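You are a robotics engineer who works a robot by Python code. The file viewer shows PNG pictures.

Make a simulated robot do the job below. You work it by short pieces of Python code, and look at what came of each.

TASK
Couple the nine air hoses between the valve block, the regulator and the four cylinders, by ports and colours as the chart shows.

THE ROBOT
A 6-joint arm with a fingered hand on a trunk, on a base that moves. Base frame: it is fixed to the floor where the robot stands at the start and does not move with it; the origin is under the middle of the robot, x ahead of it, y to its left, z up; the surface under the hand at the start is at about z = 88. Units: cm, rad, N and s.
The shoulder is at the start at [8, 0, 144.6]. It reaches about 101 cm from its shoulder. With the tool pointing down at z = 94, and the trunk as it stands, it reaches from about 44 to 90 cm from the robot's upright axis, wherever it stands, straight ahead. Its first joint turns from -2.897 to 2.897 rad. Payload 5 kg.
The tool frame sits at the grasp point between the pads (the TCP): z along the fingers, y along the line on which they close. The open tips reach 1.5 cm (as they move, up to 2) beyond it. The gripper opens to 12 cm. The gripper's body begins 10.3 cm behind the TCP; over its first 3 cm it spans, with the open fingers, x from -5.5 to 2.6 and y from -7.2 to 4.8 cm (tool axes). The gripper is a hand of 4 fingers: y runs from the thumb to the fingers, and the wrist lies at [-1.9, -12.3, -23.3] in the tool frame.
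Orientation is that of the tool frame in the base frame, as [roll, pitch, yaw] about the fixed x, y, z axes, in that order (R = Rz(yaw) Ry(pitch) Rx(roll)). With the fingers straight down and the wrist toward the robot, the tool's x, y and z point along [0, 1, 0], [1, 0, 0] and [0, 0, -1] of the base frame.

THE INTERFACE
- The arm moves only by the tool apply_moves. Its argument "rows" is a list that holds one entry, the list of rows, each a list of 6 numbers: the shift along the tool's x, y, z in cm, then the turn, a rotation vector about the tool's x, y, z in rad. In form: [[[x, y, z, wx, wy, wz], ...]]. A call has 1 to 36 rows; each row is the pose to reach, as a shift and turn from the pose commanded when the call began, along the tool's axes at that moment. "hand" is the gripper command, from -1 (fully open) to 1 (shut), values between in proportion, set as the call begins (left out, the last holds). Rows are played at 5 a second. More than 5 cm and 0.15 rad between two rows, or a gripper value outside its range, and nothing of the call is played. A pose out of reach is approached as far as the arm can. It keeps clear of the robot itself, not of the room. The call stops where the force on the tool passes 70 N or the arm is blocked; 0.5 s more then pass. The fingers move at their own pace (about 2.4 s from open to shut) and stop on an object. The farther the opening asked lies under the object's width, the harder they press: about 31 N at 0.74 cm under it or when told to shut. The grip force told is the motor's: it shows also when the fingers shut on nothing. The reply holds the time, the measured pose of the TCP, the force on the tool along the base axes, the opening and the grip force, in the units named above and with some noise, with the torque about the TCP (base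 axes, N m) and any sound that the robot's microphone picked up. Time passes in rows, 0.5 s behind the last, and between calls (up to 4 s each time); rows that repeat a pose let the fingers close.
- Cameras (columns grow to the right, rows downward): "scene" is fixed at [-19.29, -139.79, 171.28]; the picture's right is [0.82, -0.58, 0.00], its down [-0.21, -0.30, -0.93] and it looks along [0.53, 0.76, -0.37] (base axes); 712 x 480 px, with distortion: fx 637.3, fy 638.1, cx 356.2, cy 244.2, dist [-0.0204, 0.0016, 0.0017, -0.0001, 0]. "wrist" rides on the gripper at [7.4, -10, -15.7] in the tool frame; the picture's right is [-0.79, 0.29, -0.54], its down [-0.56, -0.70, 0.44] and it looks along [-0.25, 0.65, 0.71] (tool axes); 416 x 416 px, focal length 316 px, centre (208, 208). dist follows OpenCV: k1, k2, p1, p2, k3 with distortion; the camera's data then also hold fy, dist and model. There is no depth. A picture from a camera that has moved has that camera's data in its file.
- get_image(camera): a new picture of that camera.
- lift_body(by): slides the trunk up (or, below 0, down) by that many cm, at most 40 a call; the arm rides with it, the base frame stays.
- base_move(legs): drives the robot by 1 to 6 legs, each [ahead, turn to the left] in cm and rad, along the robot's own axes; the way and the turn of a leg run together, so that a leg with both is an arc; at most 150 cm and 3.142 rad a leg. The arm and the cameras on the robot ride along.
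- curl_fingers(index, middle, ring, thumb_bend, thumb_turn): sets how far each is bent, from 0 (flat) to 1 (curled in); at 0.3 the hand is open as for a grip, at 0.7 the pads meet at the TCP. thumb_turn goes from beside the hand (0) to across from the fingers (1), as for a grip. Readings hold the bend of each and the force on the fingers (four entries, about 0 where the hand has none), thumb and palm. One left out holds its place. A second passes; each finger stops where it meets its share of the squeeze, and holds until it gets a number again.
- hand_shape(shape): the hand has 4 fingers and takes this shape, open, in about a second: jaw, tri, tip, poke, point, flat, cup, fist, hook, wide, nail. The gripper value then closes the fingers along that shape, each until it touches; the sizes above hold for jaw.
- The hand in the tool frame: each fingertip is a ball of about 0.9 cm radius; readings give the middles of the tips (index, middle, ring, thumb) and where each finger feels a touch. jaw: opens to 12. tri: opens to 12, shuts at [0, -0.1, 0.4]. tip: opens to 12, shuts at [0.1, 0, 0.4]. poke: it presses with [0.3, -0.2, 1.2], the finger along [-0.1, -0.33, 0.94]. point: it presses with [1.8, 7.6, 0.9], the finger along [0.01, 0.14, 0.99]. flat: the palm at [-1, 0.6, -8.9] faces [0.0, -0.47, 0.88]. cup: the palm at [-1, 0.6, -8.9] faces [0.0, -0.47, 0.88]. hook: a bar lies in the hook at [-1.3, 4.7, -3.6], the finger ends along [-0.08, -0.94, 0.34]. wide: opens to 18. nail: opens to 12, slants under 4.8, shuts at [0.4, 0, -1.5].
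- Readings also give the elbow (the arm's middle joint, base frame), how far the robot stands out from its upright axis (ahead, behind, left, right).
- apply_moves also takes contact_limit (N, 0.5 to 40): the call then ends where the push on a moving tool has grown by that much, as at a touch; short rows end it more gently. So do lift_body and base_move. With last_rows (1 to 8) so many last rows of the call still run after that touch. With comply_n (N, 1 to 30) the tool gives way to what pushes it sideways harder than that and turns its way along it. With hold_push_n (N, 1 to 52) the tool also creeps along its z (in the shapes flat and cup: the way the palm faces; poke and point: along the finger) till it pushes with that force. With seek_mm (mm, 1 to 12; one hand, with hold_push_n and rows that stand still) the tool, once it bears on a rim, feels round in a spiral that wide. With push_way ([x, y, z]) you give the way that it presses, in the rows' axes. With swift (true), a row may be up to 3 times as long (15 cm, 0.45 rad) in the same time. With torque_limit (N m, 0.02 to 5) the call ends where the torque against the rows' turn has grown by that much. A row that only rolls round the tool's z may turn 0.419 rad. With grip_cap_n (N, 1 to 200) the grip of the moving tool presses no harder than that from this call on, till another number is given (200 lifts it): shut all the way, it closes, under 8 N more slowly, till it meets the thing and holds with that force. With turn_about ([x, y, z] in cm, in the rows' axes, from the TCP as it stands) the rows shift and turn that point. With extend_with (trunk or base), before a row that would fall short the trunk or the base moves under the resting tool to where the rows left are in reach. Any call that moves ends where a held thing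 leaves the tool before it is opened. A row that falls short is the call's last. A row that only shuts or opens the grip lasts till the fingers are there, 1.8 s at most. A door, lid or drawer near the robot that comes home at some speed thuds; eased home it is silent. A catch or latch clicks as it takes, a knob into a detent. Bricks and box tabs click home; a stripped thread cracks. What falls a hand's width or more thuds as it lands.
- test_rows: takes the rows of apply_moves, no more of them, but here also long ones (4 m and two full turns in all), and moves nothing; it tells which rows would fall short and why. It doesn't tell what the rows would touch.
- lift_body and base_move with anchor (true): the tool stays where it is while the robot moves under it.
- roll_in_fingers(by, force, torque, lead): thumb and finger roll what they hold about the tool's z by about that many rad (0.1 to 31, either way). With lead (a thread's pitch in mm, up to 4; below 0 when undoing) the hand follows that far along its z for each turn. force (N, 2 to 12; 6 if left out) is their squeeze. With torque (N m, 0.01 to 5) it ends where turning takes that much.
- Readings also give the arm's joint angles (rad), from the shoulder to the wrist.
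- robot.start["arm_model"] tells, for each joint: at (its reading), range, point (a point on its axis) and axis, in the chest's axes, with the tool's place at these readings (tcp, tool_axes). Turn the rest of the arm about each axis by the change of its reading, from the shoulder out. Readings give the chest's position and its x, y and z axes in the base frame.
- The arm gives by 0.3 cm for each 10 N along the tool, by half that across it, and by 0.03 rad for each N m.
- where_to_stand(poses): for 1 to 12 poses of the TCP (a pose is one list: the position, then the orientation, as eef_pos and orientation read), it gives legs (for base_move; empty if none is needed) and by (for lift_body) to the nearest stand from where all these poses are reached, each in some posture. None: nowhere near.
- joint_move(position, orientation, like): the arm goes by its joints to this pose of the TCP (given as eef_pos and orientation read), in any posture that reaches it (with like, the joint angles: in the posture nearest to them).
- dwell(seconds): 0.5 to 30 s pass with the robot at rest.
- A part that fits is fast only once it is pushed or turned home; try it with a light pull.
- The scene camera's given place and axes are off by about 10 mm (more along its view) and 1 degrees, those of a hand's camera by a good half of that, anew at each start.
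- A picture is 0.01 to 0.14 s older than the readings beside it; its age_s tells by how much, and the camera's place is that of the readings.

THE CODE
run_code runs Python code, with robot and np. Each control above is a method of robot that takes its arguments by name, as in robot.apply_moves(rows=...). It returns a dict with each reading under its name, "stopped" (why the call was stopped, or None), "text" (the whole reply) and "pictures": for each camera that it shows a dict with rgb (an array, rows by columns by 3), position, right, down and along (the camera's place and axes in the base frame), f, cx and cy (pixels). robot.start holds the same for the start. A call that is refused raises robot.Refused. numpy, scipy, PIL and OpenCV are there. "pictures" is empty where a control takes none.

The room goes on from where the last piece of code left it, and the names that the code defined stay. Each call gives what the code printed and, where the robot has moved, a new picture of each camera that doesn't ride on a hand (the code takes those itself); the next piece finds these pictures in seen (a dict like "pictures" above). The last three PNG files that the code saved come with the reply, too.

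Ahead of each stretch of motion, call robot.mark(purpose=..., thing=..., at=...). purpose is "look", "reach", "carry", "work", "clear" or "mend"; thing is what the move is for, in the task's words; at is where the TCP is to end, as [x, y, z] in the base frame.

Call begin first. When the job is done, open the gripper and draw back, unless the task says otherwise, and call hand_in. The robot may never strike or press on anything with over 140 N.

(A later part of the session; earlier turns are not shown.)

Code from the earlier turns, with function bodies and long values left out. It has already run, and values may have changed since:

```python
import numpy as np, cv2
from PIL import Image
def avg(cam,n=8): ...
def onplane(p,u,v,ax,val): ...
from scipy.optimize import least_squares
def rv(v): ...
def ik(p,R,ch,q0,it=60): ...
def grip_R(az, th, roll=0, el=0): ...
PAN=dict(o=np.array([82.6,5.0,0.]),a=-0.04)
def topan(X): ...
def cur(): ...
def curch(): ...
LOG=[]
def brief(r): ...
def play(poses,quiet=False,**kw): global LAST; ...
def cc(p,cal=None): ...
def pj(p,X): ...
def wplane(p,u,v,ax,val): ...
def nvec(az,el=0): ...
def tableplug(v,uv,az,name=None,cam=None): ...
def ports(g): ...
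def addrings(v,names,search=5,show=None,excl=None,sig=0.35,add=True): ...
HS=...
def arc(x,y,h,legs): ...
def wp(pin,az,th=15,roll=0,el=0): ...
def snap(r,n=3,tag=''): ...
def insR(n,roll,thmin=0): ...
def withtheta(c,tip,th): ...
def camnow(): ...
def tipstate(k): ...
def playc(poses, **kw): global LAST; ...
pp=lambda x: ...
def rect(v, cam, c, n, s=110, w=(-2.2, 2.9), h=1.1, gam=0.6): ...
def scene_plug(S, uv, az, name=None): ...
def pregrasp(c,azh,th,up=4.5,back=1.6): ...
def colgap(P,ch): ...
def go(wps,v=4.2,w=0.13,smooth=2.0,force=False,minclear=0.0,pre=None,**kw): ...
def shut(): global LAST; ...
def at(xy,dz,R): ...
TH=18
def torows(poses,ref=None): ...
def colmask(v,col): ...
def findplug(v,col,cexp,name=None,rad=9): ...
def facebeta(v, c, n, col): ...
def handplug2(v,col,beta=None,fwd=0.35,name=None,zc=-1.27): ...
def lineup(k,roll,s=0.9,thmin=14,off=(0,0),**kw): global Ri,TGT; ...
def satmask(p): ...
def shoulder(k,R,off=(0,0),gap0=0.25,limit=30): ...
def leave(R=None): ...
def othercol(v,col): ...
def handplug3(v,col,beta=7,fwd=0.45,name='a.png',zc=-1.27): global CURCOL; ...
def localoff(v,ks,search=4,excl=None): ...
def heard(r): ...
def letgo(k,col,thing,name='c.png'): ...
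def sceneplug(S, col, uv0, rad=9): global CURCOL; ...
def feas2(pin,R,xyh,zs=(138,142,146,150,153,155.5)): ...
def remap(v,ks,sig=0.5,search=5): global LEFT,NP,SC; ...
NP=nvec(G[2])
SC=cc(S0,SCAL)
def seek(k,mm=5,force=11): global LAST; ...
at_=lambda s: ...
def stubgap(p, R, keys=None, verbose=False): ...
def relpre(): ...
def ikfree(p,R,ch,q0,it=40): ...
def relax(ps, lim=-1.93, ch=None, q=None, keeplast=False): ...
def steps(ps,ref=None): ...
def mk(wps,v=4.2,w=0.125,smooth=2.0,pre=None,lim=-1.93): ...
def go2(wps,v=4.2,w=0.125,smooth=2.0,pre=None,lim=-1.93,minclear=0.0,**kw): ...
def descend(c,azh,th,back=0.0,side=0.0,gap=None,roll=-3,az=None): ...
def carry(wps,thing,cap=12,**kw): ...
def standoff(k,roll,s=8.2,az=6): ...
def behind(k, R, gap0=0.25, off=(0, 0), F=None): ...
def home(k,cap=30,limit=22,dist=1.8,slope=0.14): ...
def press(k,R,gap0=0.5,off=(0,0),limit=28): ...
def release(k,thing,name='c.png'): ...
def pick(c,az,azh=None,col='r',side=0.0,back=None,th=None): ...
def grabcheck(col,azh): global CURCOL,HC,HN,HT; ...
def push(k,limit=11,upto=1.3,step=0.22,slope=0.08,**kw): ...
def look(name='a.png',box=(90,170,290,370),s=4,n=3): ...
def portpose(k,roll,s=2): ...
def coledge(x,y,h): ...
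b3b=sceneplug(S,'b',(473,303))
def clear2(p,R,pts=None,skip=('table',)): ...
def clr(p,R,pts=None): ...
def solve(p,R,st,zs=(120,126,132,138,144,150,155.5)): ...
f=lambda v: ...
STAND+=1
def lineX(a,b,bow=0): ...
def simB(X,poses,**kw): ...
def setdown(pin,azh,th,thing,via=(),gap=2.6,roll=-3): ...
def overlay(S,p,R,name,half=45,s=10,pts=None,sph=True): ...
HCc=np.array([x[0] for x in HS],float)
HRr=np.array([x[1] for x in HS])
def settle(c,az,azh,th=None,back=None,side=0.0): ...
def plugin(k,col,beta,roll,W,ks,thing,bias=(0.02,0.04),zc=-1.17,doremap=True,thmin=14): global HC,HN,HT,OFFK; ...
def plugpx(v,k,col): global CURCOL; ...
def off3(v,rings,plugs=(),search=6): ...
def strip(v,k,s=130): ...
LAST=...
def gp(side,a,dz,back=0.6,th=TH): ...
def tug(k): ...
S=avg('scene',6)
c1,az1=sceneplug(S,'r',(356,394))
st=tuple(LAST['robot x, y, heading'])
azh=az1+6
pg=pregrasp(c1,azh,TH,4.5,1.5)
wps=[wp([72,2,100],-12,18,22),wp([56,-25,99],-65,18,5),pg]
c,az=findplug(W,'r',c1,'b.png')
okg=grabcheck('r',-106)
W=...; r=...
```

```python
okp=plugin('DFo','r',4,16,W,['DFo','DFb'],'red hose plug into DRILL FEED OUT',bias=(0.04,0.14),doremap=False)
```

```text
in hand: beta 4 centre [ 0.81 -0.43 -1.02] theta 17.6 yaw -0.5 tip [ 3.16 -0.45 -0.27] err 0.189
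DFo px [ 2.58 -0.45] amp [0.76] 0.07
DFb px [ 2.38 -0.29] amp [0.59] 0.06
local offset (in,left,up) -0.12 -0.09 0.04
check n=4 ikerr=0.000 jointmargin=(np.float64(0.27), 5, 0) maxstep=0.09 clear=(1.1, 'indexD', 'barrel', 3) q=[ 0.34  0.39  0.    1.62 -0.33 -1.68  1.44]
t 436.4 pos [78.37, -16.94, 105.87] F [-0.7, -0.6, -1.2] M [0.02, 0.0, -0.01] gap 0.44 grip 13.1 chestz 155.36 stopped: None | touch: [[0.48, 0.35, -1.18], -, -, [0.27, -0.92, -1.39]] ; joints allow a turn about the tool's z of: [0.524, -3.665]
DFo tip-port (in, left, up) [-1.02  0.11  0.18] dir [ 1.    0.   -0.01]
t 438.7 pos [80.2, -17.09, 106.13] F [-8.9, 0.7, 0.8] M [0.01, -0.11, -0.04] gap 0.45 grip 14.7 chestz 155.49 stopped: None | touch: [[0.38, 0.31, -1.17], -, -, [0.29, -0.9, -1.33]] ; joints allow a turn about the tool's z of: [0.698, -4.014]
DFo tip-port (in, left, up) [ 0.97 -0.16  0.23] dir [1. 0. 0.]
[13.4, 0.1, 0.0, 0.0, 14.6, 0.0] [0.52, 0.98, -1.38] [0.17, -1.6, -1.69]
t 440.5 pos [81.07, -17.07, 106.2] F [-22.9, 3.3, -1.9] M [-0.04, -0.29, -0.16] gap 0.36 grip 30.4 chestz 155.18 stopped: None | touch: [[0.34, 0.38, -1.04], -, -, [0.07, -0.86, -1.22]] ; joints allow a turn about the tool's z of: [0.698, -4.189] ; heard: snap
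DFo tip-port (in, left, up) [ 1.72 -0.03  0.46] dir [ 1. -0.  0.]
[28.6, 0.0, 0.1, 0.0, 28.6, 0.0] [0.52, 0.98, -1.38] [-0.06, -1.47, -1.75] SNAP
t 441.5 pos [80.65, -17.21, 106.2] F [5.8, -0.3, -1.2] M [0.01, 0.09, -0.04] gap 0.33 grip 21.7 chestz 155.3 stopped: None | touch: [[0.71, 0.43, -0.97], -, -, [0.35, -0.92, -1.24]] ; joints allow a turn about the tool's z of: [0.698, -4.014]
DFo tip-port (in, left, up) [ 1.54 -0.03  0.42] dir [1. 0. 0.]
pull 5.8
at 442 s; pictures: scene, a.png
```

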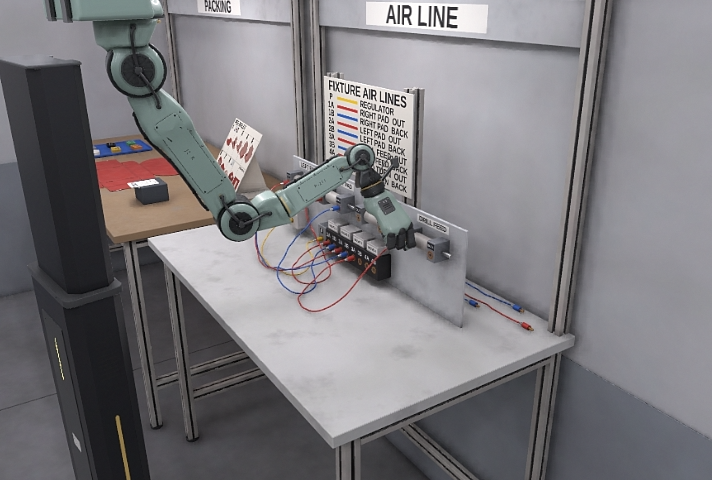

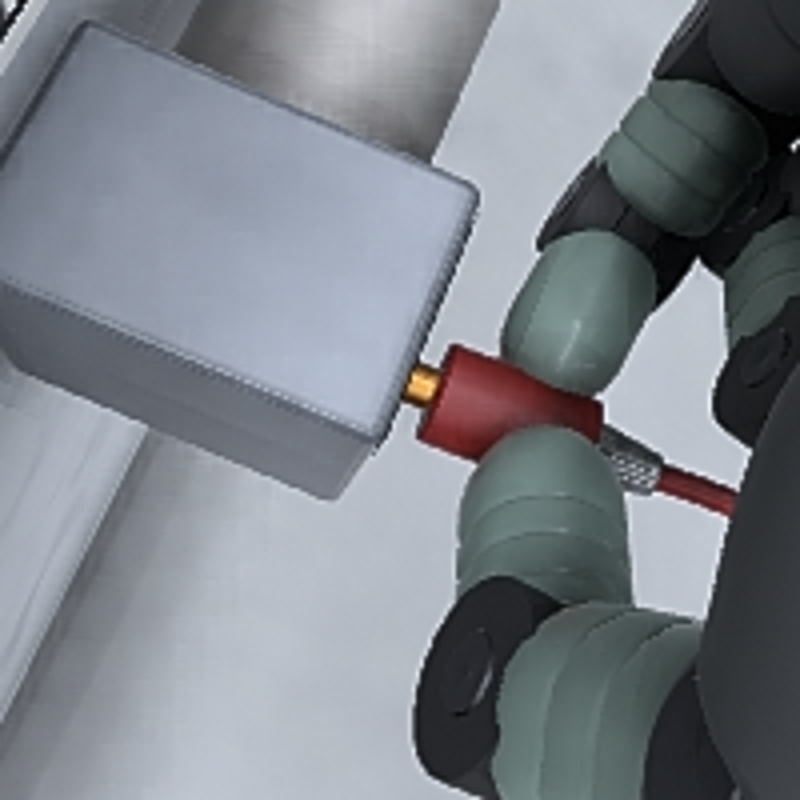

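```python
Wd=release('DFo','red hose at DRILL FEED OUT',name='a.png')
HS_NAIL=list(HS)
HS_RAKE=[h for h in HS if h[2] in('cam','strut','wrist','hbase','palm','palm2','ringk','ringd','ring0')]+[((1.2,-4,-8.5),2.3,'thumb0'),((0.5,-2,-4.5),2.0,'thumbc'),((0.9,7.3,-3.5),1.15,'indexP'),((-1.4,7.3,-3.5),1.15,'midP'),((0.8,6.9,0.0),0.95,'indexT'),((-1.4,6.9,0.0),0.95,'midT')]
def useHS(h):
    global HS,HCc,HRr
    HS=h; HCc=np.array([x[0] for x in HS],float); HRr=np.array([x[1] for x in HS])
FK_=np.array([-0.3,6.9,0.45])
def frompan(x,y,z=0): return rv([0,0,PAN['a']])@np.array([x,y,z],float)+PAN['o']
def rk(xy,azp_,roll,dz=0,th=0):
    R=grip_R(azp_+90,th,roll); return (np.array([xy[0],xy[1],88.9+dz])-R@FK_,R)
print(PAN, frompan(16,-31))
useHS(HS_RAKE)
RT={'b3':rk(frompan(16,-31),66,-10),'b3_20':rk(frompan(16,-31),66,-20),'r4':rk(frompan(18.5,-48),45,-10),'b4':rk(frompan(23.9,-39.6),45,-10),'mid':rk(frompan(4,-48),45,-10),'e68':rk((68,-46),25,-5),'e58':rk((58,-46),15,0)}
for st in [(21,-12,0),(25,-12,0),(29,-12,0)]:
    print(st)
    for n,(p,R) in RT.items(): print('   ',n,[(z,(lambda s:(float(s[0]),s[1]) if s else None)(solve(p,R,st,zs=(z,)))) for z in(122,128,134,140,146)],clr(p,R))
useHS(HS_NAIL)
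```

```text
lean max 0.0 last 0.0
t 443.0 pos [77.66, -17.74, 108.85] F [0.1, -0.6, 1.0] M [0.01, 0.02, -0.01] gap 2.69 grip 0.1 chestz 155.27 stopped: None | joints allow a turn about the tool's z of: [0.349, -3.316]
{'o': array([83.13,  5.21,  0.  ]), 'a': np.float64(-0.04477088477016858)} [ 97.73 -26.48   0.  ]
(21, -12, 0)
    b3 [(122, (1.7, 0.18)), (128, (1.7, 0.29)), (134, None), (140, None), (146, None)] (1.7, 'thumb0', 'panel')
    b3_20 [(122, (1.6, 0.24)), (128, (0.4, 0.02)), (134, None), (140, None), (146, None)] (1.6, 'thumb0', 'panel')
    r4 [(122, None), (128, None), (134, None), (140, None), (146, None)] (3.3, 'ring0', 'post')
    b4 [(122, (1.8, 0.12)), (128, None), (134, None), (140, None), (146, None)] (1.8, 'midP', 'wall')
    mid [(122, (0.1, 0.01)), (128, (2.0, 0.13)), (134, (3.4, 0.23)), (140, (5.2, 0.35)), (146, (5.1, 0.34))] (5.5, 'indexP', 'panel')
    e68 [(122, None), (128, None), (134, (0.8, 0.05)), (140, (2.5, 0.16)), (146, (4.3, 0.29))] (19.6, 'indexP', 'panel')
    e58 [(122, None), (128, None), (134, None), (140, (0.9, 0.06)), (146, (2.9, 0.19))] (28.4, 'indexP', 'panel')
(25, -12, 0)
    b3 [(122, (1.1, 0.08)), (128, (1.7, 0.16)), (134, (1.7, 0.28)), (140, (1.7, 0.22)), (146, None)] (1.7, 'thumb0', 'panel')
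    b3_20 [(122, (1.6, 0.13)), (128, (1.6, 0.22)), (134, (1.6, 0.25)), (140, None), (146, None)] (1.6, 'thumb0', 'panel')
    r4 [(122, (3.3, 0.29)), (128, (3.3, 0.32)), (134, None), (140, None), (146, None)] (3.3, 'ring0', 'post')
    b4 [(122, (1.8, 0.37)), (128, (1.8, 0.41)), (134, (1.8, 0.15)), (140, None), (146, None)] (1.8, 'midP', 'wall')
    mid [(122, None), (128, (0.9, 0.06)), (134, (2.3, 0.15)), (140, (3.9, 0.26)), (146, (5.5, 0.39))] (5.5, 'indexP', 'panel')
    e68 [(122, None), (128, None), (134, None), (140, (1.5, 0.1)), (146, (3.3, 0.22))] (19.6, 'indexP', 'panel')
    e58 [(122, None), (128, None), (134, None), (140, (0.0, 0.0)), (146, (2.0, 0.13))] (28.4, 'indexP', 'panel')
(29, -12, 0)
    b3 [(122, None), (128, (1.1, 0.07)), (134, (1.7, 0.17)), (140, (1.7, 0.29)), (146, (1.7, 0.25))] (1.7, 'thumb0', 'panel')
    b3_20 [(122, (0.0, 0.0)), (128, (1.6, 0.13)), (134, (1.6, 0.22)), (140, (1.6, 0.29)), (146, None)] (1.6, 'thumb0', 'panel')
    r4 [(122, (2.8, 0.18)), (128, (3.3, 0.28)), (134, (3.3, 0.39)), (140, (0.9, 0.06)), (146, None)] (3.3, 'ring0', 'post')
    b4 [(122, (1.8, 0.23)), (128, (1.8, 0.35)), (134, (1.8, 0.47)), (140, (1.8, 0.27)), (146, None)] (1.8, 'midP', 'wall')
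    mid [(122, None), (128, None), (134, (1.2, 0.08)), (140, (2.8, 0.19)), (146, (4.6, 0.31))] (5.5, 'indexP', 'panel')
    e68 [(122, None), (128, None), (134, None), (140, (0.6, 0.04)), (146, (2.4, 0.16))] (19.6, 'indexP', 'panel')
    e58 [(122, None), (128, None), (134, None), (140, None), (146, (1.1, 0.07))] (28.4, 'indexP', 'panel')
at 443 s; pictures: scene, a.png
```

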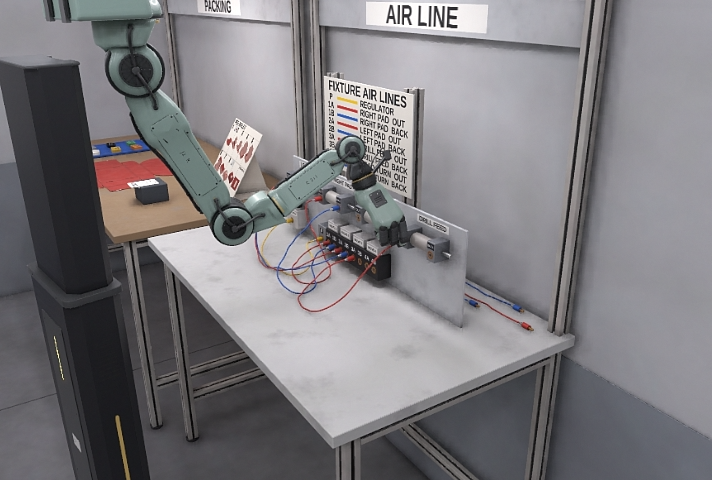

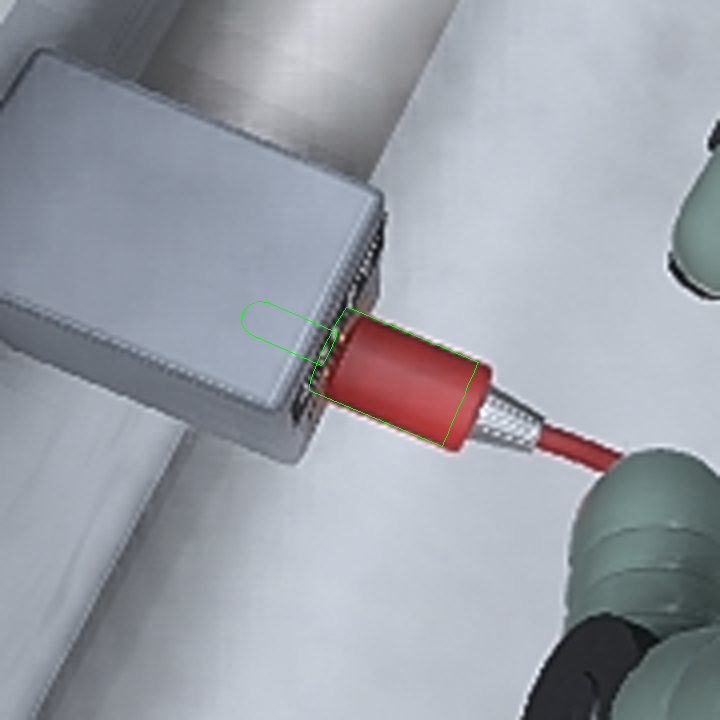

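```python
def best(pin,R,st,zs=(128,134,140,146,151,155.4)):
    o=[(z,feas2(pin,R,st,zs=(z,))) for z in zs]; return ' '.join('%d:%s'%(z,'%.2f'%f[0] if f else '--') for z,f in o)
for st in [(21,-12,0),(27,-12,0)]:
    print(st)
    for xy in [(66,-46),(56,-45)]:
        for a in (170,185,200): print('  A',xy,a,best([*xy,89],grip_R(a,18,-3),st))
    for xy,a in [((70,-42),15),((64,-42),15),((70,-42),-20)]: print('  far',xy,a,best([*xy,89],grip_R(a,18,-3),st))
    for pos,a in [((12,-58,108),150),((20,-58,115),150),((12,-58,108),120),((45,-45,108),120),((58,-25,105),70)]: print('  apex',pos,a,best(pos,grip_R(a,18,0),st))
    for k,roll in [('3B',33),('4B',33),('DFb',5),('HTo',45),('HTo',30),('HTb',45),('HTb',30),('HTb',0)]: print('  ',k,roll,[best(*portpose(k,roll,s),st,zs=(155.4,)) for s in(1.5,8)])
```

```text
(21, -12, 0)
  A (66, -46) 170 128:-- 134:-- 140:-- 146:-- 151:-- 155:--
  A (66, -46) 185 128:-- 134:-- 140:-- 146:-- 151:-- 155:--
  A (66, -46) 200 128:-- 134:-- 140:-- 146:-- 151:-- 155:--
  A (56, -45) 170 128:-- 134:-- 140:-- 146:-- 151:-- 155:-0.02
  A (56, -45) 185 128:-- 134:-- 140:-- 146:-- 151:-- 155:-0.10
  A (56, -45) 200 128:-- 134:-- 140:-- 146:-- 151:-- 155:-0.01
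  far (70, -42) 15 128:-0.61 134:-0.24 140:0.14 146:0.54 151:0.65 155:0.67
  far (64, -42) 15 128:-0.65 134:-0.26 140:0.15 146:0.44 151:0.44 155:0.46
  far (70, -42) -20 128:-0.54 134:-0.20 140:0.18 146:0.55 151:0.66 155:0.76
  apex (12, -58, 108) 150 128:-- 134:-- 140:-- 146:-- 151:-- 155:--
  apex (20, -58, 115) 150 128:-- 134:-- 140:-- 146:-- 151:-- 155:--
  apex (12, -58, 108) 120 128:-- 134:-- 140:-- 146:-- 151:-- 155:--
  apex (45, -45, 108) 120 128:-- 134:-- 140:-- 146:-- 151:-- 155:--
  apex (58, -25, 105) 70 128:-- 134:-- 140:-- 146:0.04 151:0.15 155:0.20
   3B 33 ['155:0.50', '155:0.45']
   4B 33 ['155:0.51', '155:0.47']
   DFb 5 ['155:0.32', '155:0.30']
   HTo 45 ['155:0.20', '155:0.16']
   HTo 30 ['155:0.11', '155:0.04']
   HTb 45 ['155:0.17', '155:0.13']
   HTb 30 ['155:0.12', '155:0.07']
   HTb 0 ['155:0.09', '155:0.01']
(27, -12, 0)
  A (66, -46) 170 128:-- 134:-- 140:-- 146:-- 151:-0.00 155:--
  A (66, -46) 185 128:-- 134:-- 140:-- 146:-- 151:-0.14 155:--
  A (66, -46) 200 128:-- 134:-- 140:-- 146:-- 151:-0.06 155:--
  A (56, -45) 170 128:-- 134:-- 140:-- 146:-- 151:-- 155:0.00
  A (56, -45) 185 128:-- 134:-- 140:-- 146:-- 151:-- 155:--
  A (56, -45) 200 128:-- 134:-- 140:-- 146:-- 151:-- 155:--
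  far (70, -42) 15 128:-0.65 134:-0.26 140:0.15 146:0.44 151:0.44 155:0.46
  far (64, -42) 15 128:-0.66 134:-0.24 140:0.18 146:0.28 151:0.28 155:0.31
  far (70, -42) -20 128:-0.62 134:-0.25 140:0.14 146:0.54 151:0.63 155:0.65
  apex (12, -58, 108) 150 128:-- 134:-- 140:-- 146:-- 151:-- 155:--
  apex (20, -58, 115) 150 128:-- 134:-- 140:-- 146:-- 151:-- 155:--
  apex (12, -58, 108) 120 128:-- 134:-- 140:-- 146:-- 151:-- 155:--
  apex (45, -45, 108) 120 128:-- 134:-- 140:-- 146:-- 151:-- 155:--
  apex (58, -25, 105) 70 128:-- 134:-- 140:-- 146:-- 151:0.09 155:0.20
   3B 33 ['155:0.46', '155:0.42']
   4B 33 ['155:0.48', '155:0.46']
   DFb 5 ['155:0.30', '155:0.30']
   HTo 45 ['155:0.16', '155:0.14']
   HTo 30 ['155:0.05', '155:--']
   HTb 45 ['155:0.13', '155:0.12']
   HTb 30 ['155:0.08', '155:0.05']
   HTb 0 ['155:0.02', '155:--']
at 443 s; pictures: none, as the robot has not moved
```

```python
print([ (n,globals()[n]['rgb'].shape) for n in('S0','S1','S2','S3')], [(l['t'],l['robot x, y, heading']) for l in LOG[:60:6]])
ims=[np.clip(globals()[n]['rgb'][330:480,60:330]*2.2,0,255).astype(np.uint8) for n in('S0','S1','S2')]
Image.fromarray(np.vstack([cv2.resize(i,None,fx=3,fy=3,interpolation=cv2.INTER_CUBIC) for i in ims])).save('a.png')
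print([l['stands out'] for l in LOG[::12]]); print(robot.start['stands out'] if 'stands out' in robot.start else '')
for uv in [(336,446),(349,446),(360,440)]: print(uv,[topan(onplane(SC,*uv,2,z))[0].round(1) for z in(85,)])
```

```text
[('S0', (480, 712, 3)), ('S1', (480, 712, 3)), ('S2', (480, 712, 3)), ('S3', (480, 712, 3))] [(7.2, [17.18, 13.42, 0.867]), (15.7, [17.19, 13.43, 0.867]), (27.7, [17.19, 13.43, 0.867]), (45.7, [21.29, 29.3, 1.523]), (65.1, [21.29, 29.3, 1.523]), (89.5, [19.69, 24.55, 0.923]), (104.8, [19.68, 24.55, 0.923]), (113.6, [19.7, 24.57, 0.923]), (130.9, [19.69, 24.55, 0.923]), (146.5, [24.08, 26.33, 0.365])]
[[68.7, 29.6, 33.8, 33.8], [74.1, 29.6, 33.8, 33.8], [29.6, 29.6, 33.8, 57.8], [44.3, 29.6, 33.8, 53.3], [39.4, 29.6, 33.8, 53.8], [62.1, 29.6, 33.8, 33.8], [38.7, 29.6, 33.8, 41.9], [54.7, 29.6, 33.8, 34.3], [64.6, 29.6, 33.8, 50.4], [70.9, 29.6, 33.8, 33.8], [76.9, 29.6, 39.2, 33.8], [58.2, 29.6, 66.4, 33.8], [75.2, 29.6, 47.3, 33.8], [61.0, 29.6, 33.8, 33.8], [61.7, 29.6, 33.8, 33.8]]
[80.7, 29.6, 33.8, 33.8]
(336, 446) [array([-43.7, -59.4,  85. ])]
(349, 446) [array([-41.6, -60.8,  85. ])]
(360, 440) [array([-38.7, -60.5,  85. ])]
at 443 s; pictures: a.png
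```

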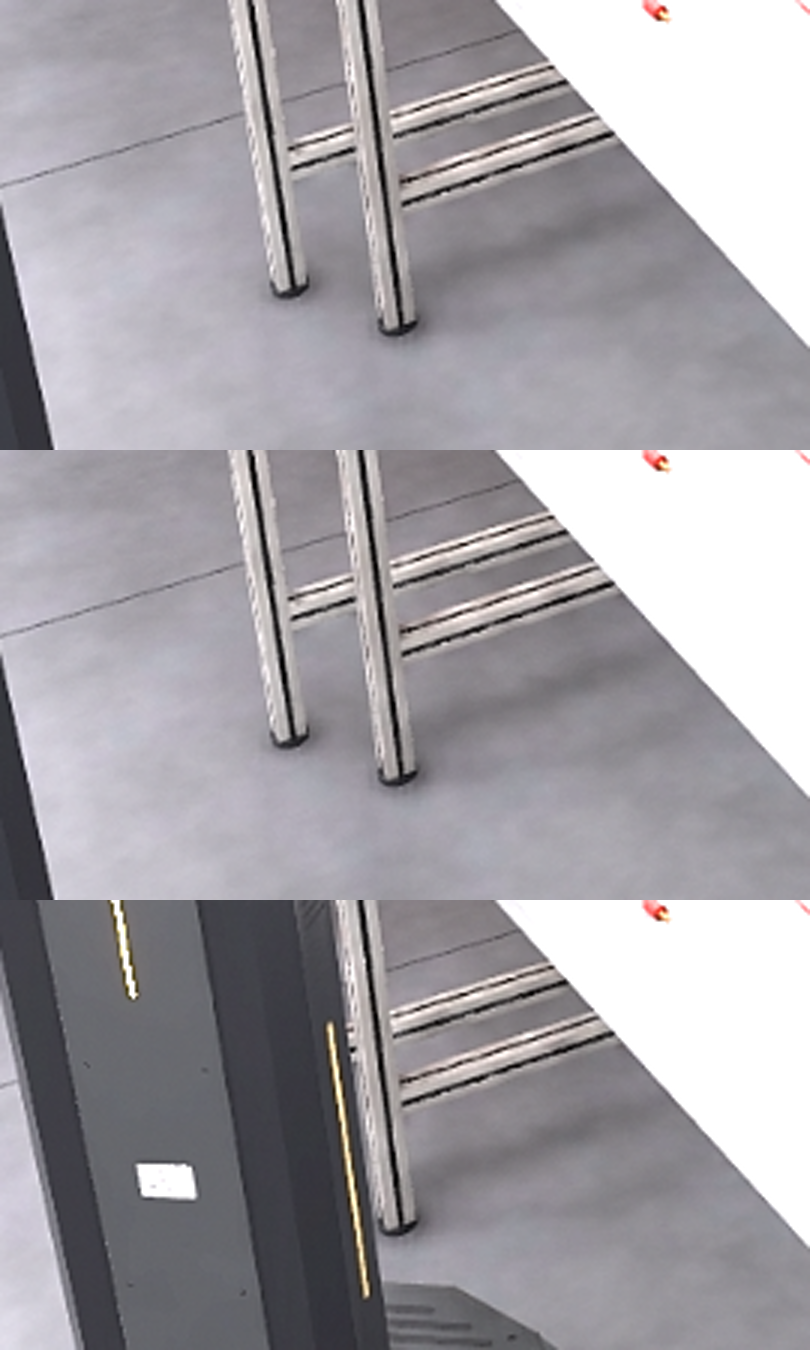

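```python
x0,y0,h0=LAST['robot x, y, heading']
f=lambda v:np.r_[np.array(arc(x0,y0,h0,[[6,v[0]],[v[1],0],[6,v[2]]]))-[28.3,-10,-0.2]]
o=least_squares(f,[-0.9,5,0.6]); legs=[[6,float(o.x[0])],[float(o.x[1]),0],[6,float(o.x[2])]]; print(legs)
wps=[wp([70,-21,112],10,14,10),wp([62,-24,111],40,5,0)]
ps,ok,worst=mk(wps); p,R=ps[-1]
loc=rv([0,0,-h0])@(p-[x0,y0,0]); Rl=rv([0,0,-h0])@R; ws=[]
for i in range(3):
    for s in np.linspace(0,1,7):
        x,y,h=arc(x0,y0,h0,legs[:i]+[[legs[i][0]*s,legs[i][1]*s]]); P=rv([0,0,h])@loc+[x,y,0]; ws.append((clr(P,rv([0,0,h])@Rl),P.round(0).tolist(),coledge(x,y,h),round(np.hypot(x-37.7,y+47.2),1)))
print(min(ws),min(w[2] for w in ws),min(w[3] for w in ws),ws[-1])
if ok and min(ws)[0][0]>4 and min(w[2] for w in ws)>4:
    robot.mark(purpose="clear",thing="red hose at DRILL FEED OUT",at=list(p)); r=play(ps)
    robot.mark(purpose="reach",thing="blue hose behind the panel",at=ws[-1][1])
    r=robot.base_move(legs=legs); LAST=r; STAND+=1; brief(r); print(r['robot x, y, heading'])
```

```text
[[6, -1.0333285972804158], [5.8159557486008016, 0], [6, 0.7193285972804159]]
lean max 0.0 last 0.0
check n=9 ikerr=0.000 jointmargin=(np.float64(0.22), 5, 0) maxstep=0.16 clear=(5.5, 'indexP', 'DFb', 0) q=[ 0.68  0.03  0.    2.21 -0.12 -1.6   0.3 ]
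stub (4.7, 'DFo', 'hose', 'thumb1')
((15.0, 'indexP', 'DFb'), [62.0, -24.0, 110.0], 26.9, np.float64(52.6)) 8.2 38.4 ((20.2, 'thumb1', 'rod'), [66.0, -48.0, 110.0], 12.8, np.float64(38.4))
t 445.4 pos [62.0, -24.64, 109.66] F [0.5, 0.4, -0.8] M [-0.05, 0.01, 0.03] gap 2.66 grip 0.1 chestz 155.29 stopped: None | joints allow a turn about the tool's z of: [0.873, -1.571]
t 451.5 pos [65.7, -48.09, 109.48] F [-0.8, -0.1, 0.3] M [0.0, 0.0, -0.02] gap 2.66 grip 0.1 chestz 155.4 stopped: None | 
[27.7, -10.12, -0.207]
at 452 s; pictures: scene
```

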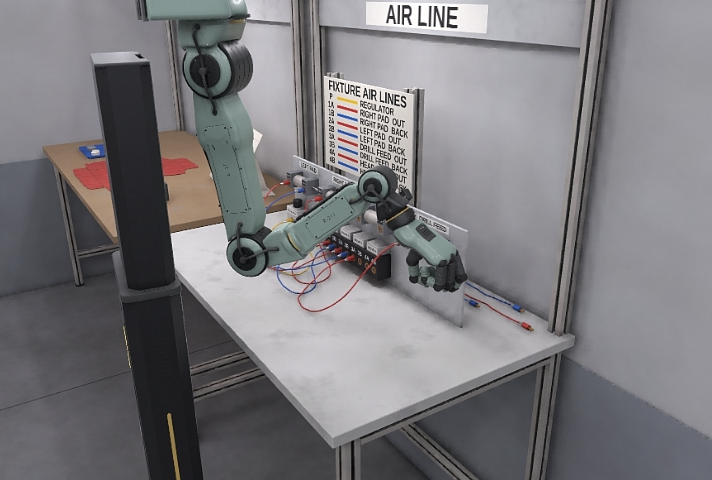

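```python
r=robot.curl_fingers(index=0.3,middle=0.3,ring=1.0,thumb_bend=0.9,thumb_turn=1.0); LAST=r; LOG.append({a:b for a,b in r.items() if a!='pictures'}); brief(r); print(r['fingertips'],r['bend'],r['finger forces'],r.get('shape'))
S3=avg('scene',6); useHS(HS_RAKE); overlay(S3,*cur(),'b.png',pts=r['fingertips'],half=50,s=9)
W=look('a.png',(0,0,416,416),2)
```

```text
t 452.8 pos [65.65, -48.09, 109.5] F [-0.3, 0.3, 0.9] M [0.03, -0.03, 0.03] gap 0.36 grip 0.0 chestz 155.38 stopped: None | mean force: [0.24, -0.12, 0.02]
[[0.86, 2.93, -0.42], [-1.28, 0.54, -3.25], [-3.29, -1.26, -7.43], [0.77, 1.7, -1.98]] [0.62, 0.81, 1.0, 0.82, 1.0] [0.1, 0.1, 0.1, 0.0, 0.0, 0.0] fingers
at 453 s; pictures: scene, b.png, a.png
```

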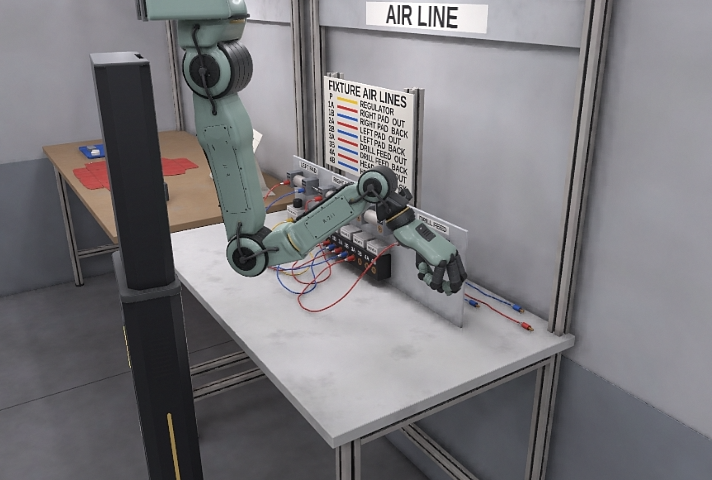

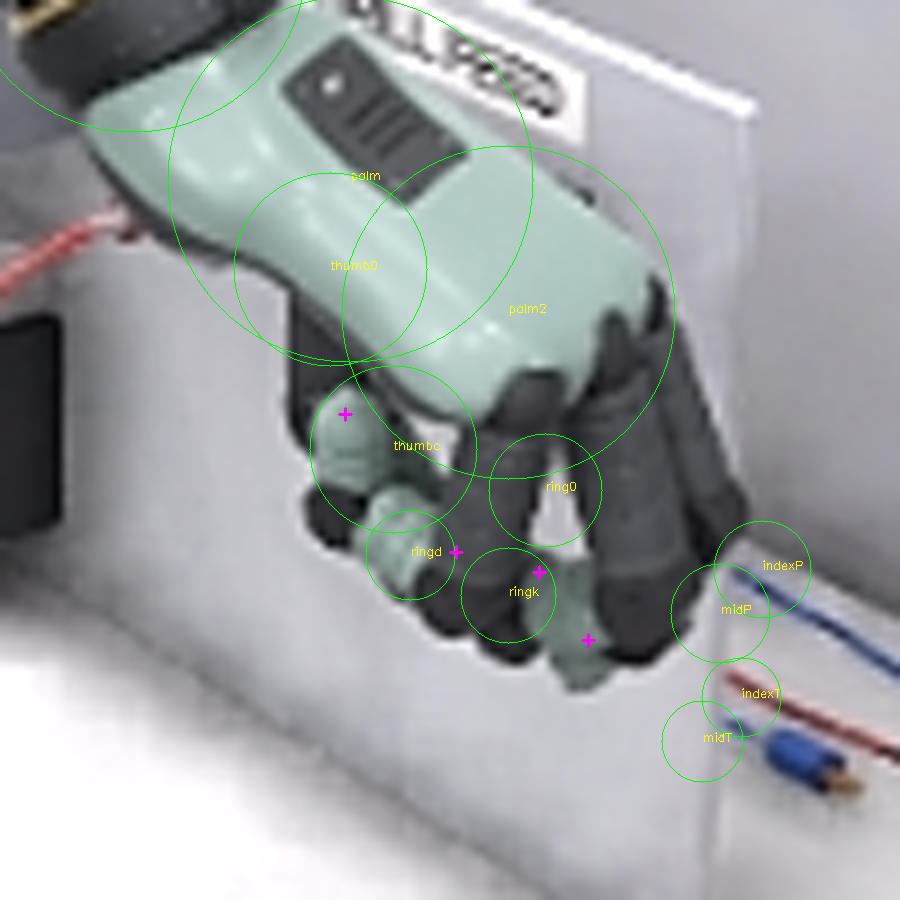

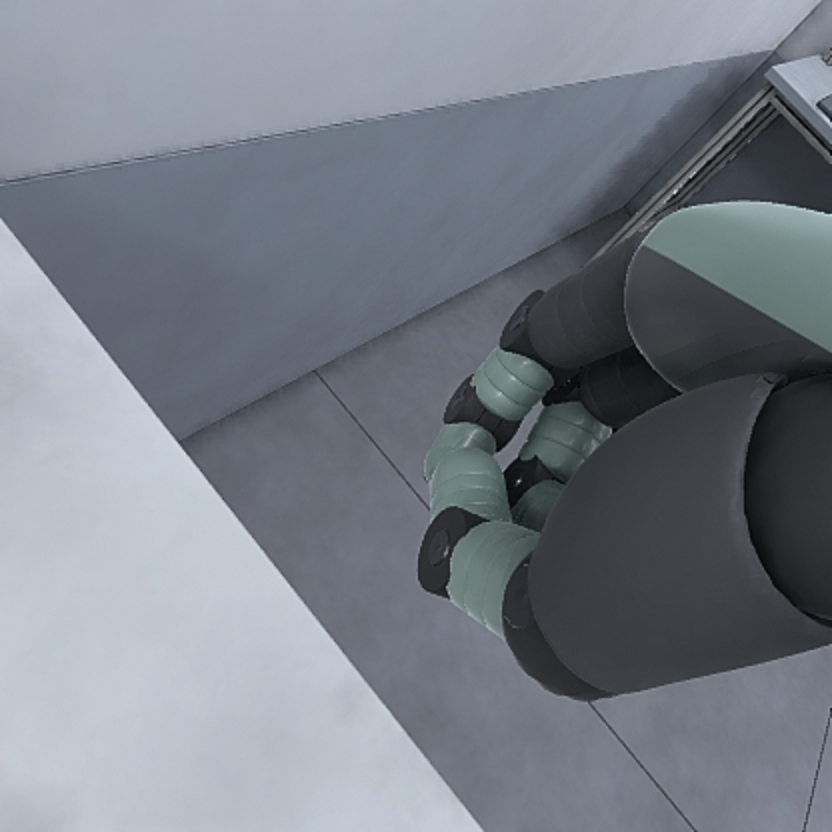

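```python
st=tuple(LAST['robot x, y, heading'])
RT={'b3':rk(frompan(16,-31),66,-8),'b3up':rk(frompan(16,-31),66,-8,3),'r4':rk(frompan(18.5,-48),40,-8),'b4':rk(frompan(23.9,-39.6),45,-8),'mid':rk(frompan(6,-49),55,0),'e76':rk((77,-48),50,0),'pre':rk((82,-48),58,0,6)}
for n,(p,R) in RT.items(): print('   ',n,[(z,(lambda s:(float(s[0]),s[1]) if s else None)(solve(p,R,st,zs=(z,)))) for z in(131,134,137,140)],clr(p,R))
wps=[rk((82,-48),58,0,6+19.4)]
ps,ok,worst=mk(wps)
if ok:
    robot.mark(purpose="reach",thing="blue hose behind the panel",at=list(RT['b3'][0]))
    r=play(ps); print(r['fingertips'],r['bend'])
    r=robot.lift_body(by=-19.4); LAST=r; brief(r); print(r['fingertips'],r['bend'])
    S3=avg('scene',6); overlay(S3,*cur(),'b.png',pts=r['fingertips'],half=50,s=9); W=snap(r,5,'rake_pre'); Image.fromarray(np.clip(W['rgb'],0,255).astype(np.uint8)).resize((1040,1040),Image.BICUBIC).save('a.png')
```

```text
b3 [(131, (1.7, 0.14)), (134, (1.7, 0.2)), (137, (1.7, 0.26)), (140, (1.7, 0.32))] (1.7, 'thumb0', 'panel')
    b3up [(131, (1.4, 0.09)), (134, (1.7, 0.14)), (137, (1.7, 0.2)), (140, (1.7, 0.26))] (1.7, 'thumb0', 'panel')
    r4 [(131, (3.7, 0.37)), (134, (3.7, 0.43)), (137, (3.7, 0.42)), (140, (3.7, 0.27))] (3.7, 'ring0', 'post')
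    b4 [(131, (1.7, 0.44)), (134, (1.7, 0.43)), (137, (1.7, 0.3)), (140, (1.2, 0.08))] (1.7, 'midP', 'wall')
    mid [(131, (0.1, 0.0)), (134, (0.9, 0.06)), (137, (1.8, 0.12)), (140, (2.8, 0.19))] (5.8, 'indexP', 'panel')
    e76 [(131, None), (134, None), (137, None), (140, (0.7, 0.05))] (13.6, 'indexP', 'panel')
    pre [(131, None), (134, None), (137, None), (140, None)] (10.9, 'indexP', 'panel')
lean max 0.3 last 0.3
check n=19 ikerr=0.000 jointmargin=(np.float64(0.08), 5, 14) maxstep=0.13 clear=(11.4, 'indexP', 'panel', 18) q=[ 0.79  0.62  0.    1.46  0.74 -1.93 -1.58]
stub (27.1, 'DFo', 'hose', 'cam')
t 456.9 pos [78.18, -54.06, 115.0] F [0.4, 0.3, 0.5] M [0.02, -0.01, 0.04] gap 2.85 grip 0.1 chestz 155.38 stopped: None | joints allow a turn about the tool's z of: [3.142, -0.175]
[[0.74, 6.4, 0.49], [-1.42, 6.91, 0.55], [-3.29, -1.26, -7.43], [0.89, 3.0, -2.13]] [0.32, 0.3, 1.0, 0.89, 1.0]
t 459.9 pos [78.12, -54.0, 95.74] F [0.2, 0.3, 0.1] M [-0.03, -0.02, 0.0] gap 2.85 grip 0.1 chestz 135.98 stopped: None | 
[[0.74, 6.4, 0.49], [-1.42, 6.91, 0.55], [-3.29, -1.26, -7.43], [0.89, 3.0, -2.13]] [0.32, 0.3, 1.0, 0.89, 1.0]
at 460 s; pictures: scene, b.png, a.png
```

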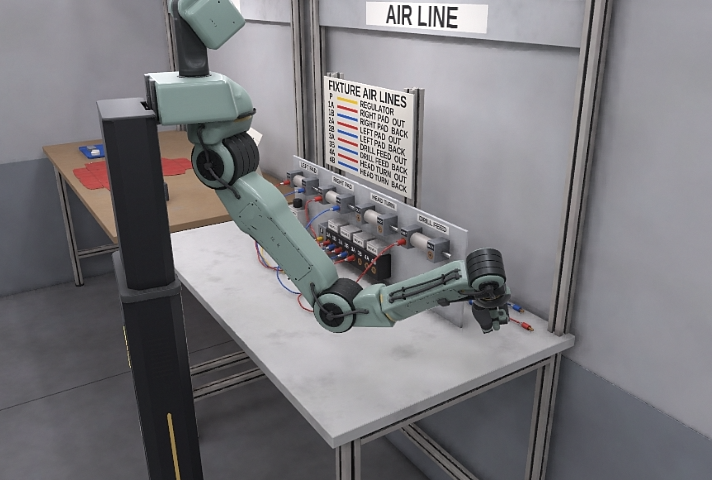

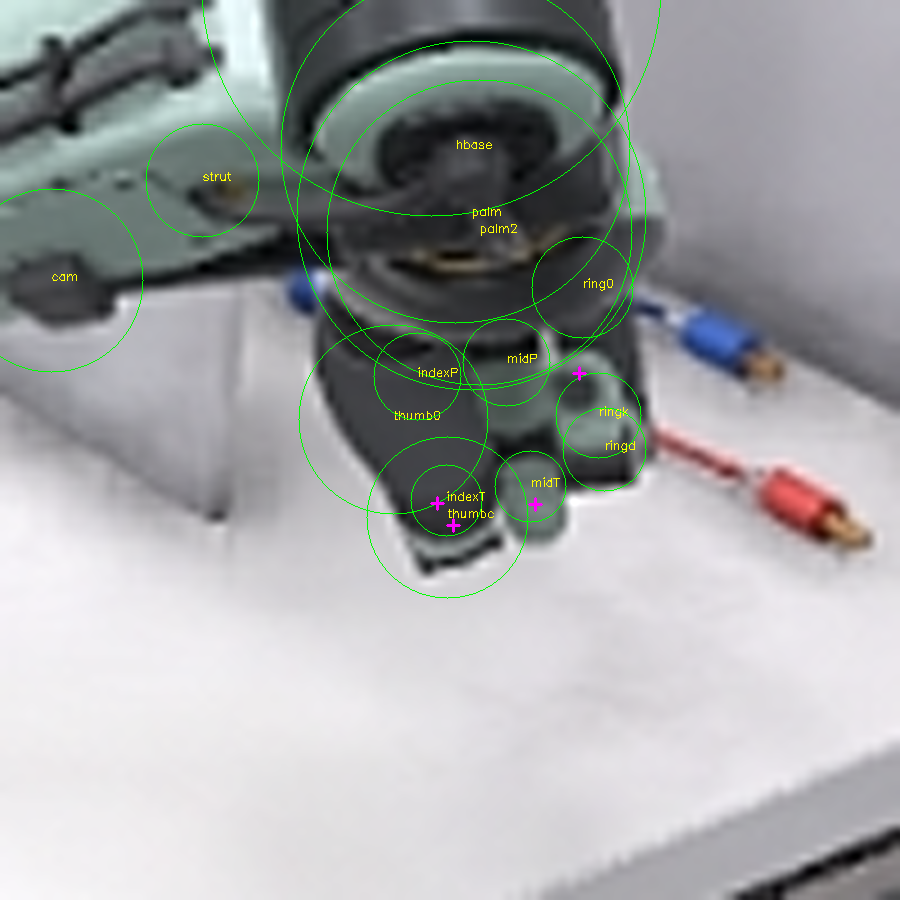

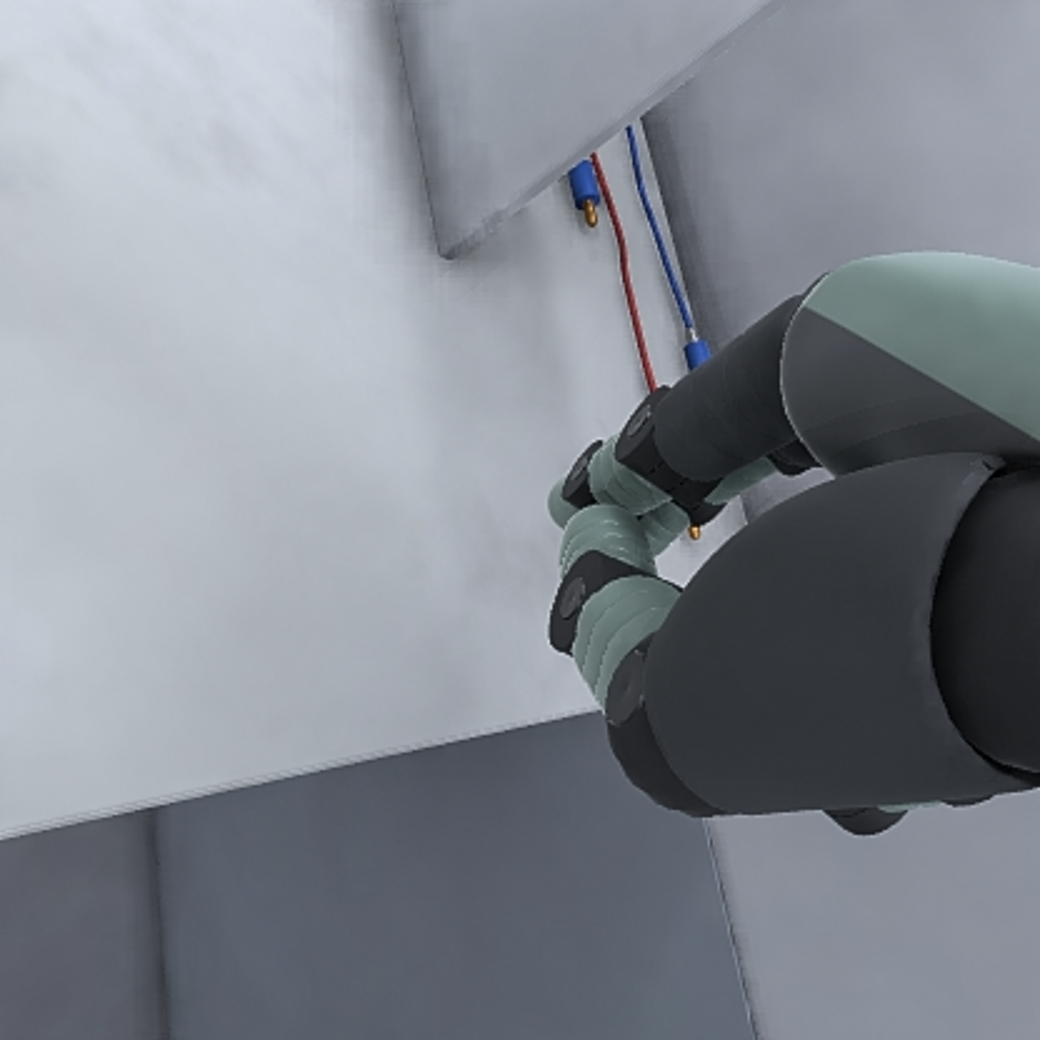

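```python
cam=cc(W); CURCOL='b'
c3,az3=tableplug(W,np.array([233.5,73.]),-95,'a.png'); print('b3b',topan(c3)[0],az3,'scene',topan(b3b[0])[0])
print('panel corner',topan(wplane(cam,178.5,103,2,88))[0],topan(wplane(cam,182.5,102.5,2,88))[0])
for uv in [(238,63),(243,77),(249,96),(250,110),(256,135),(261,155)]: print('r4 hose',topan(wplane(cam,*uv,2,88.2))[0].round(1))
for uv in [(252,52),(255,72),(266,103),(276,131)]: print('b4 hose',topan(wplane(cam,*uv,2,88.3))[0].round(1))
for uv in [(257,49),(282,137),(298,205)]: print('edge',topan(wplane(cam,*uv,2,88))[0].round(1))
HS_RAKE=[h for h in HS_NAIL if h[2] in('cam','strut','wrist','hbase','palm','palm2','ringk','ringd','ring0')]+[((0.7,-4,-8.5),2.2,'thumb0'),((0.7,-2,-3.8),1.3,'thumb2'),((0.8,0.5,-1.7),1.05,'thumbk'),((0.9,7.3,-3.5),1.15,'indexP'),((-1.4,7.3,-3.5),1.15,'midP'),((0.74,6.4,0.49),0.9,'indexT'),((-1.42,6.9,0.55),0.9,'midT')]
useHS(HS_RAKE); FK_=np.array([-0.34,6.65,0.52])
for xy in [(92,-38),(87,-44),(82,-46),(77,-46)]:
    print(xy)
    for roll in (-5,-12):
        print('   ',roll,[(a,(lambda s:(float(s[0]),s[1]) if s else None)(solve(*rk(xy,a,roll),st,zs=(136,)))) for a in(10,25,40,55,70)])
```

```text
plug [ 97.81 -29.08  88.77] az -94.1 err 0.108
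b3b [ 16.2  -33.59  88.77] -94.08773879604229 scene [ 15.73 -33.58  88.84]
panel corner [  5.49 -41.15  88.  ] [  6.11 -40.89  88.  ]
r4 hose [ 19.2 -30.3  88.2]
r4 hose [ 19.6 -32.4  88.2]
r4 hose [ 20.  -35.4  88.2]
r4 hose [ 19.3 -37.8  88.2]
r4 hose [ 19.3 -41.6  88.2]
r4 hose [ 19.3 -44.6  88.2]
b4 hose [ 24.1 -26.1  88.3]
b4 hose [ 23.4 -30.   88.3]
b4 hose [ 24.4 -35.1  88.3]
b4 hose [ 25.3 -39.6  88.3]
edge [ 26.8 -24.   88. ]
edge [ 27.5 -39.9  88. ]
edge [ 26.8 -51.1  88. ]
(92, -38)
    -5 [(10, (0.2, 0.16)), (25, (1.5, 0.3)), (40, (2.6, 0.25)), (55, (2.6, 0.18)), (70, (2.5, 0.17))]
    -12 [(10, (0.5, 0.1)), (25, (2.0, 0.25)), (40, (2.6, 0.3)), (55, (2.5, 0.21)), (70, None)]
(87, -44)
    -5 [(10, (2.7, 0.18)), (25, (4.2, 0.28)), (40, (2.8, 0.18)), (55, (1.8, 0.12)), (70, (2.1, 0.14))]
    -12 [(10, (1.9, 0.13)), (25, (4.4, 0.29)), (40, (3.4, 0.22)), (55, (2.3, 0.15)), (70, None)]
(82, -46)
    -5 [(10, (2.2, 0.15)), (25, (3.1, 0.2)), (40, (1.6, 0.11)), (55, (0.6, 0.04)), (70, (0.3, 0.02))]
    -12 [(10, (1.5, 0.1)), (25, (3.9, 0.26)), (40, (2.1, 0.14)), (55, (1.0, 0.06)), (70, (1.3, 0.08))]
(77, -46)
    -5 [(10, (1.4, 0.09)), (25, (1.9, 0.13)), (40, (0.4, 0.02)), (55, None), (70, None)]
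    -12 [(10, (0.8, 0.06)), (25, (2.7, 0.18)), (40, (0.9, 0.06)), (55, None), (70, None)]
at 460 s; pictures: a.png
```

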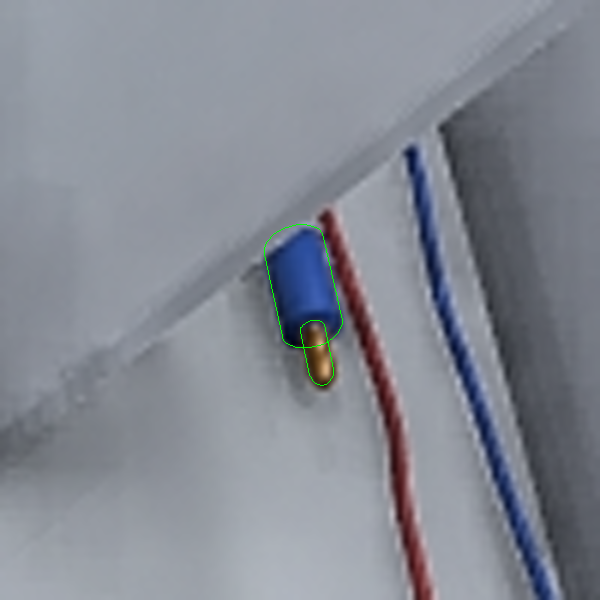

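```python
tgt=c3-3.2*nvec(np.radians(az3))
wps=[rk(frompan(11,-45),60,-8,3.5),rk(frompan(15.5,-37),66,-8,3.0),rk(tgt,67,-8,2.0)]
ps,ok,worst=mk(wps,v=2.6); q=np.array(LAST['joint angles']); o=[]
for p,R in ps: q,e,P=ik(p,R,curch(),q); o.append(clr(p,R,P))
print(min(o))
if ok and min(o)[0]>1.0:
    r=play(ps); W=snap(r,5,'rake_hover'); cam=cc(W); tp,tR=camnow(); print('fork',topan(tp+tR@FK_)[0],'want',topan(tgt)[0])
    im=cv2.resize(np.clip(W['rgb'],0,255).astype(np.uint8),None,fx=2.5,fy=2.5,interpolation=cv2.INTER_CUBIC)
    for X,col in [(c3,(255,0,255)),(np.r_[tgt[:2],88.4],(0,255,0))]: cv2.drawMarker(im,tuple(((pj(cam,X)[0]+0.5)*2.5).astype(int).tolist()),col,cv2.MARKER_CROSS,10,1)
    Image.fromarray(im).save('a.png')
```

```text
lean max 0.02 last 0.0
check n=13 ikerr=0.000 jointmargin=(np.float64(0.08), 5, 0) maxstep=0.12 clear=(1.8, 'fore', 'rod', 12) q=[ 0.36  0.78  0.    0.97  0.8  -1.81 -1.56]
stub (17.5, 'DFo', 'plug', 'palm2')
(2.1, 'fore', 'panel')
t 462.8 pos [95.14, -31.89, 90.37] F [0.2, -0.1, 0.4] M [0.02, 0.01, -0.02] gap 2.85 grip 0.0 chestz 135.97 stopped: None | joints allow a turn about the tool's z of: [3.142, -0.524]
fork [ 16.19 -30.43  90.72] want [ 16.29 -30.39  88.77]
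at 463 s; pictures: scene, a.png
```

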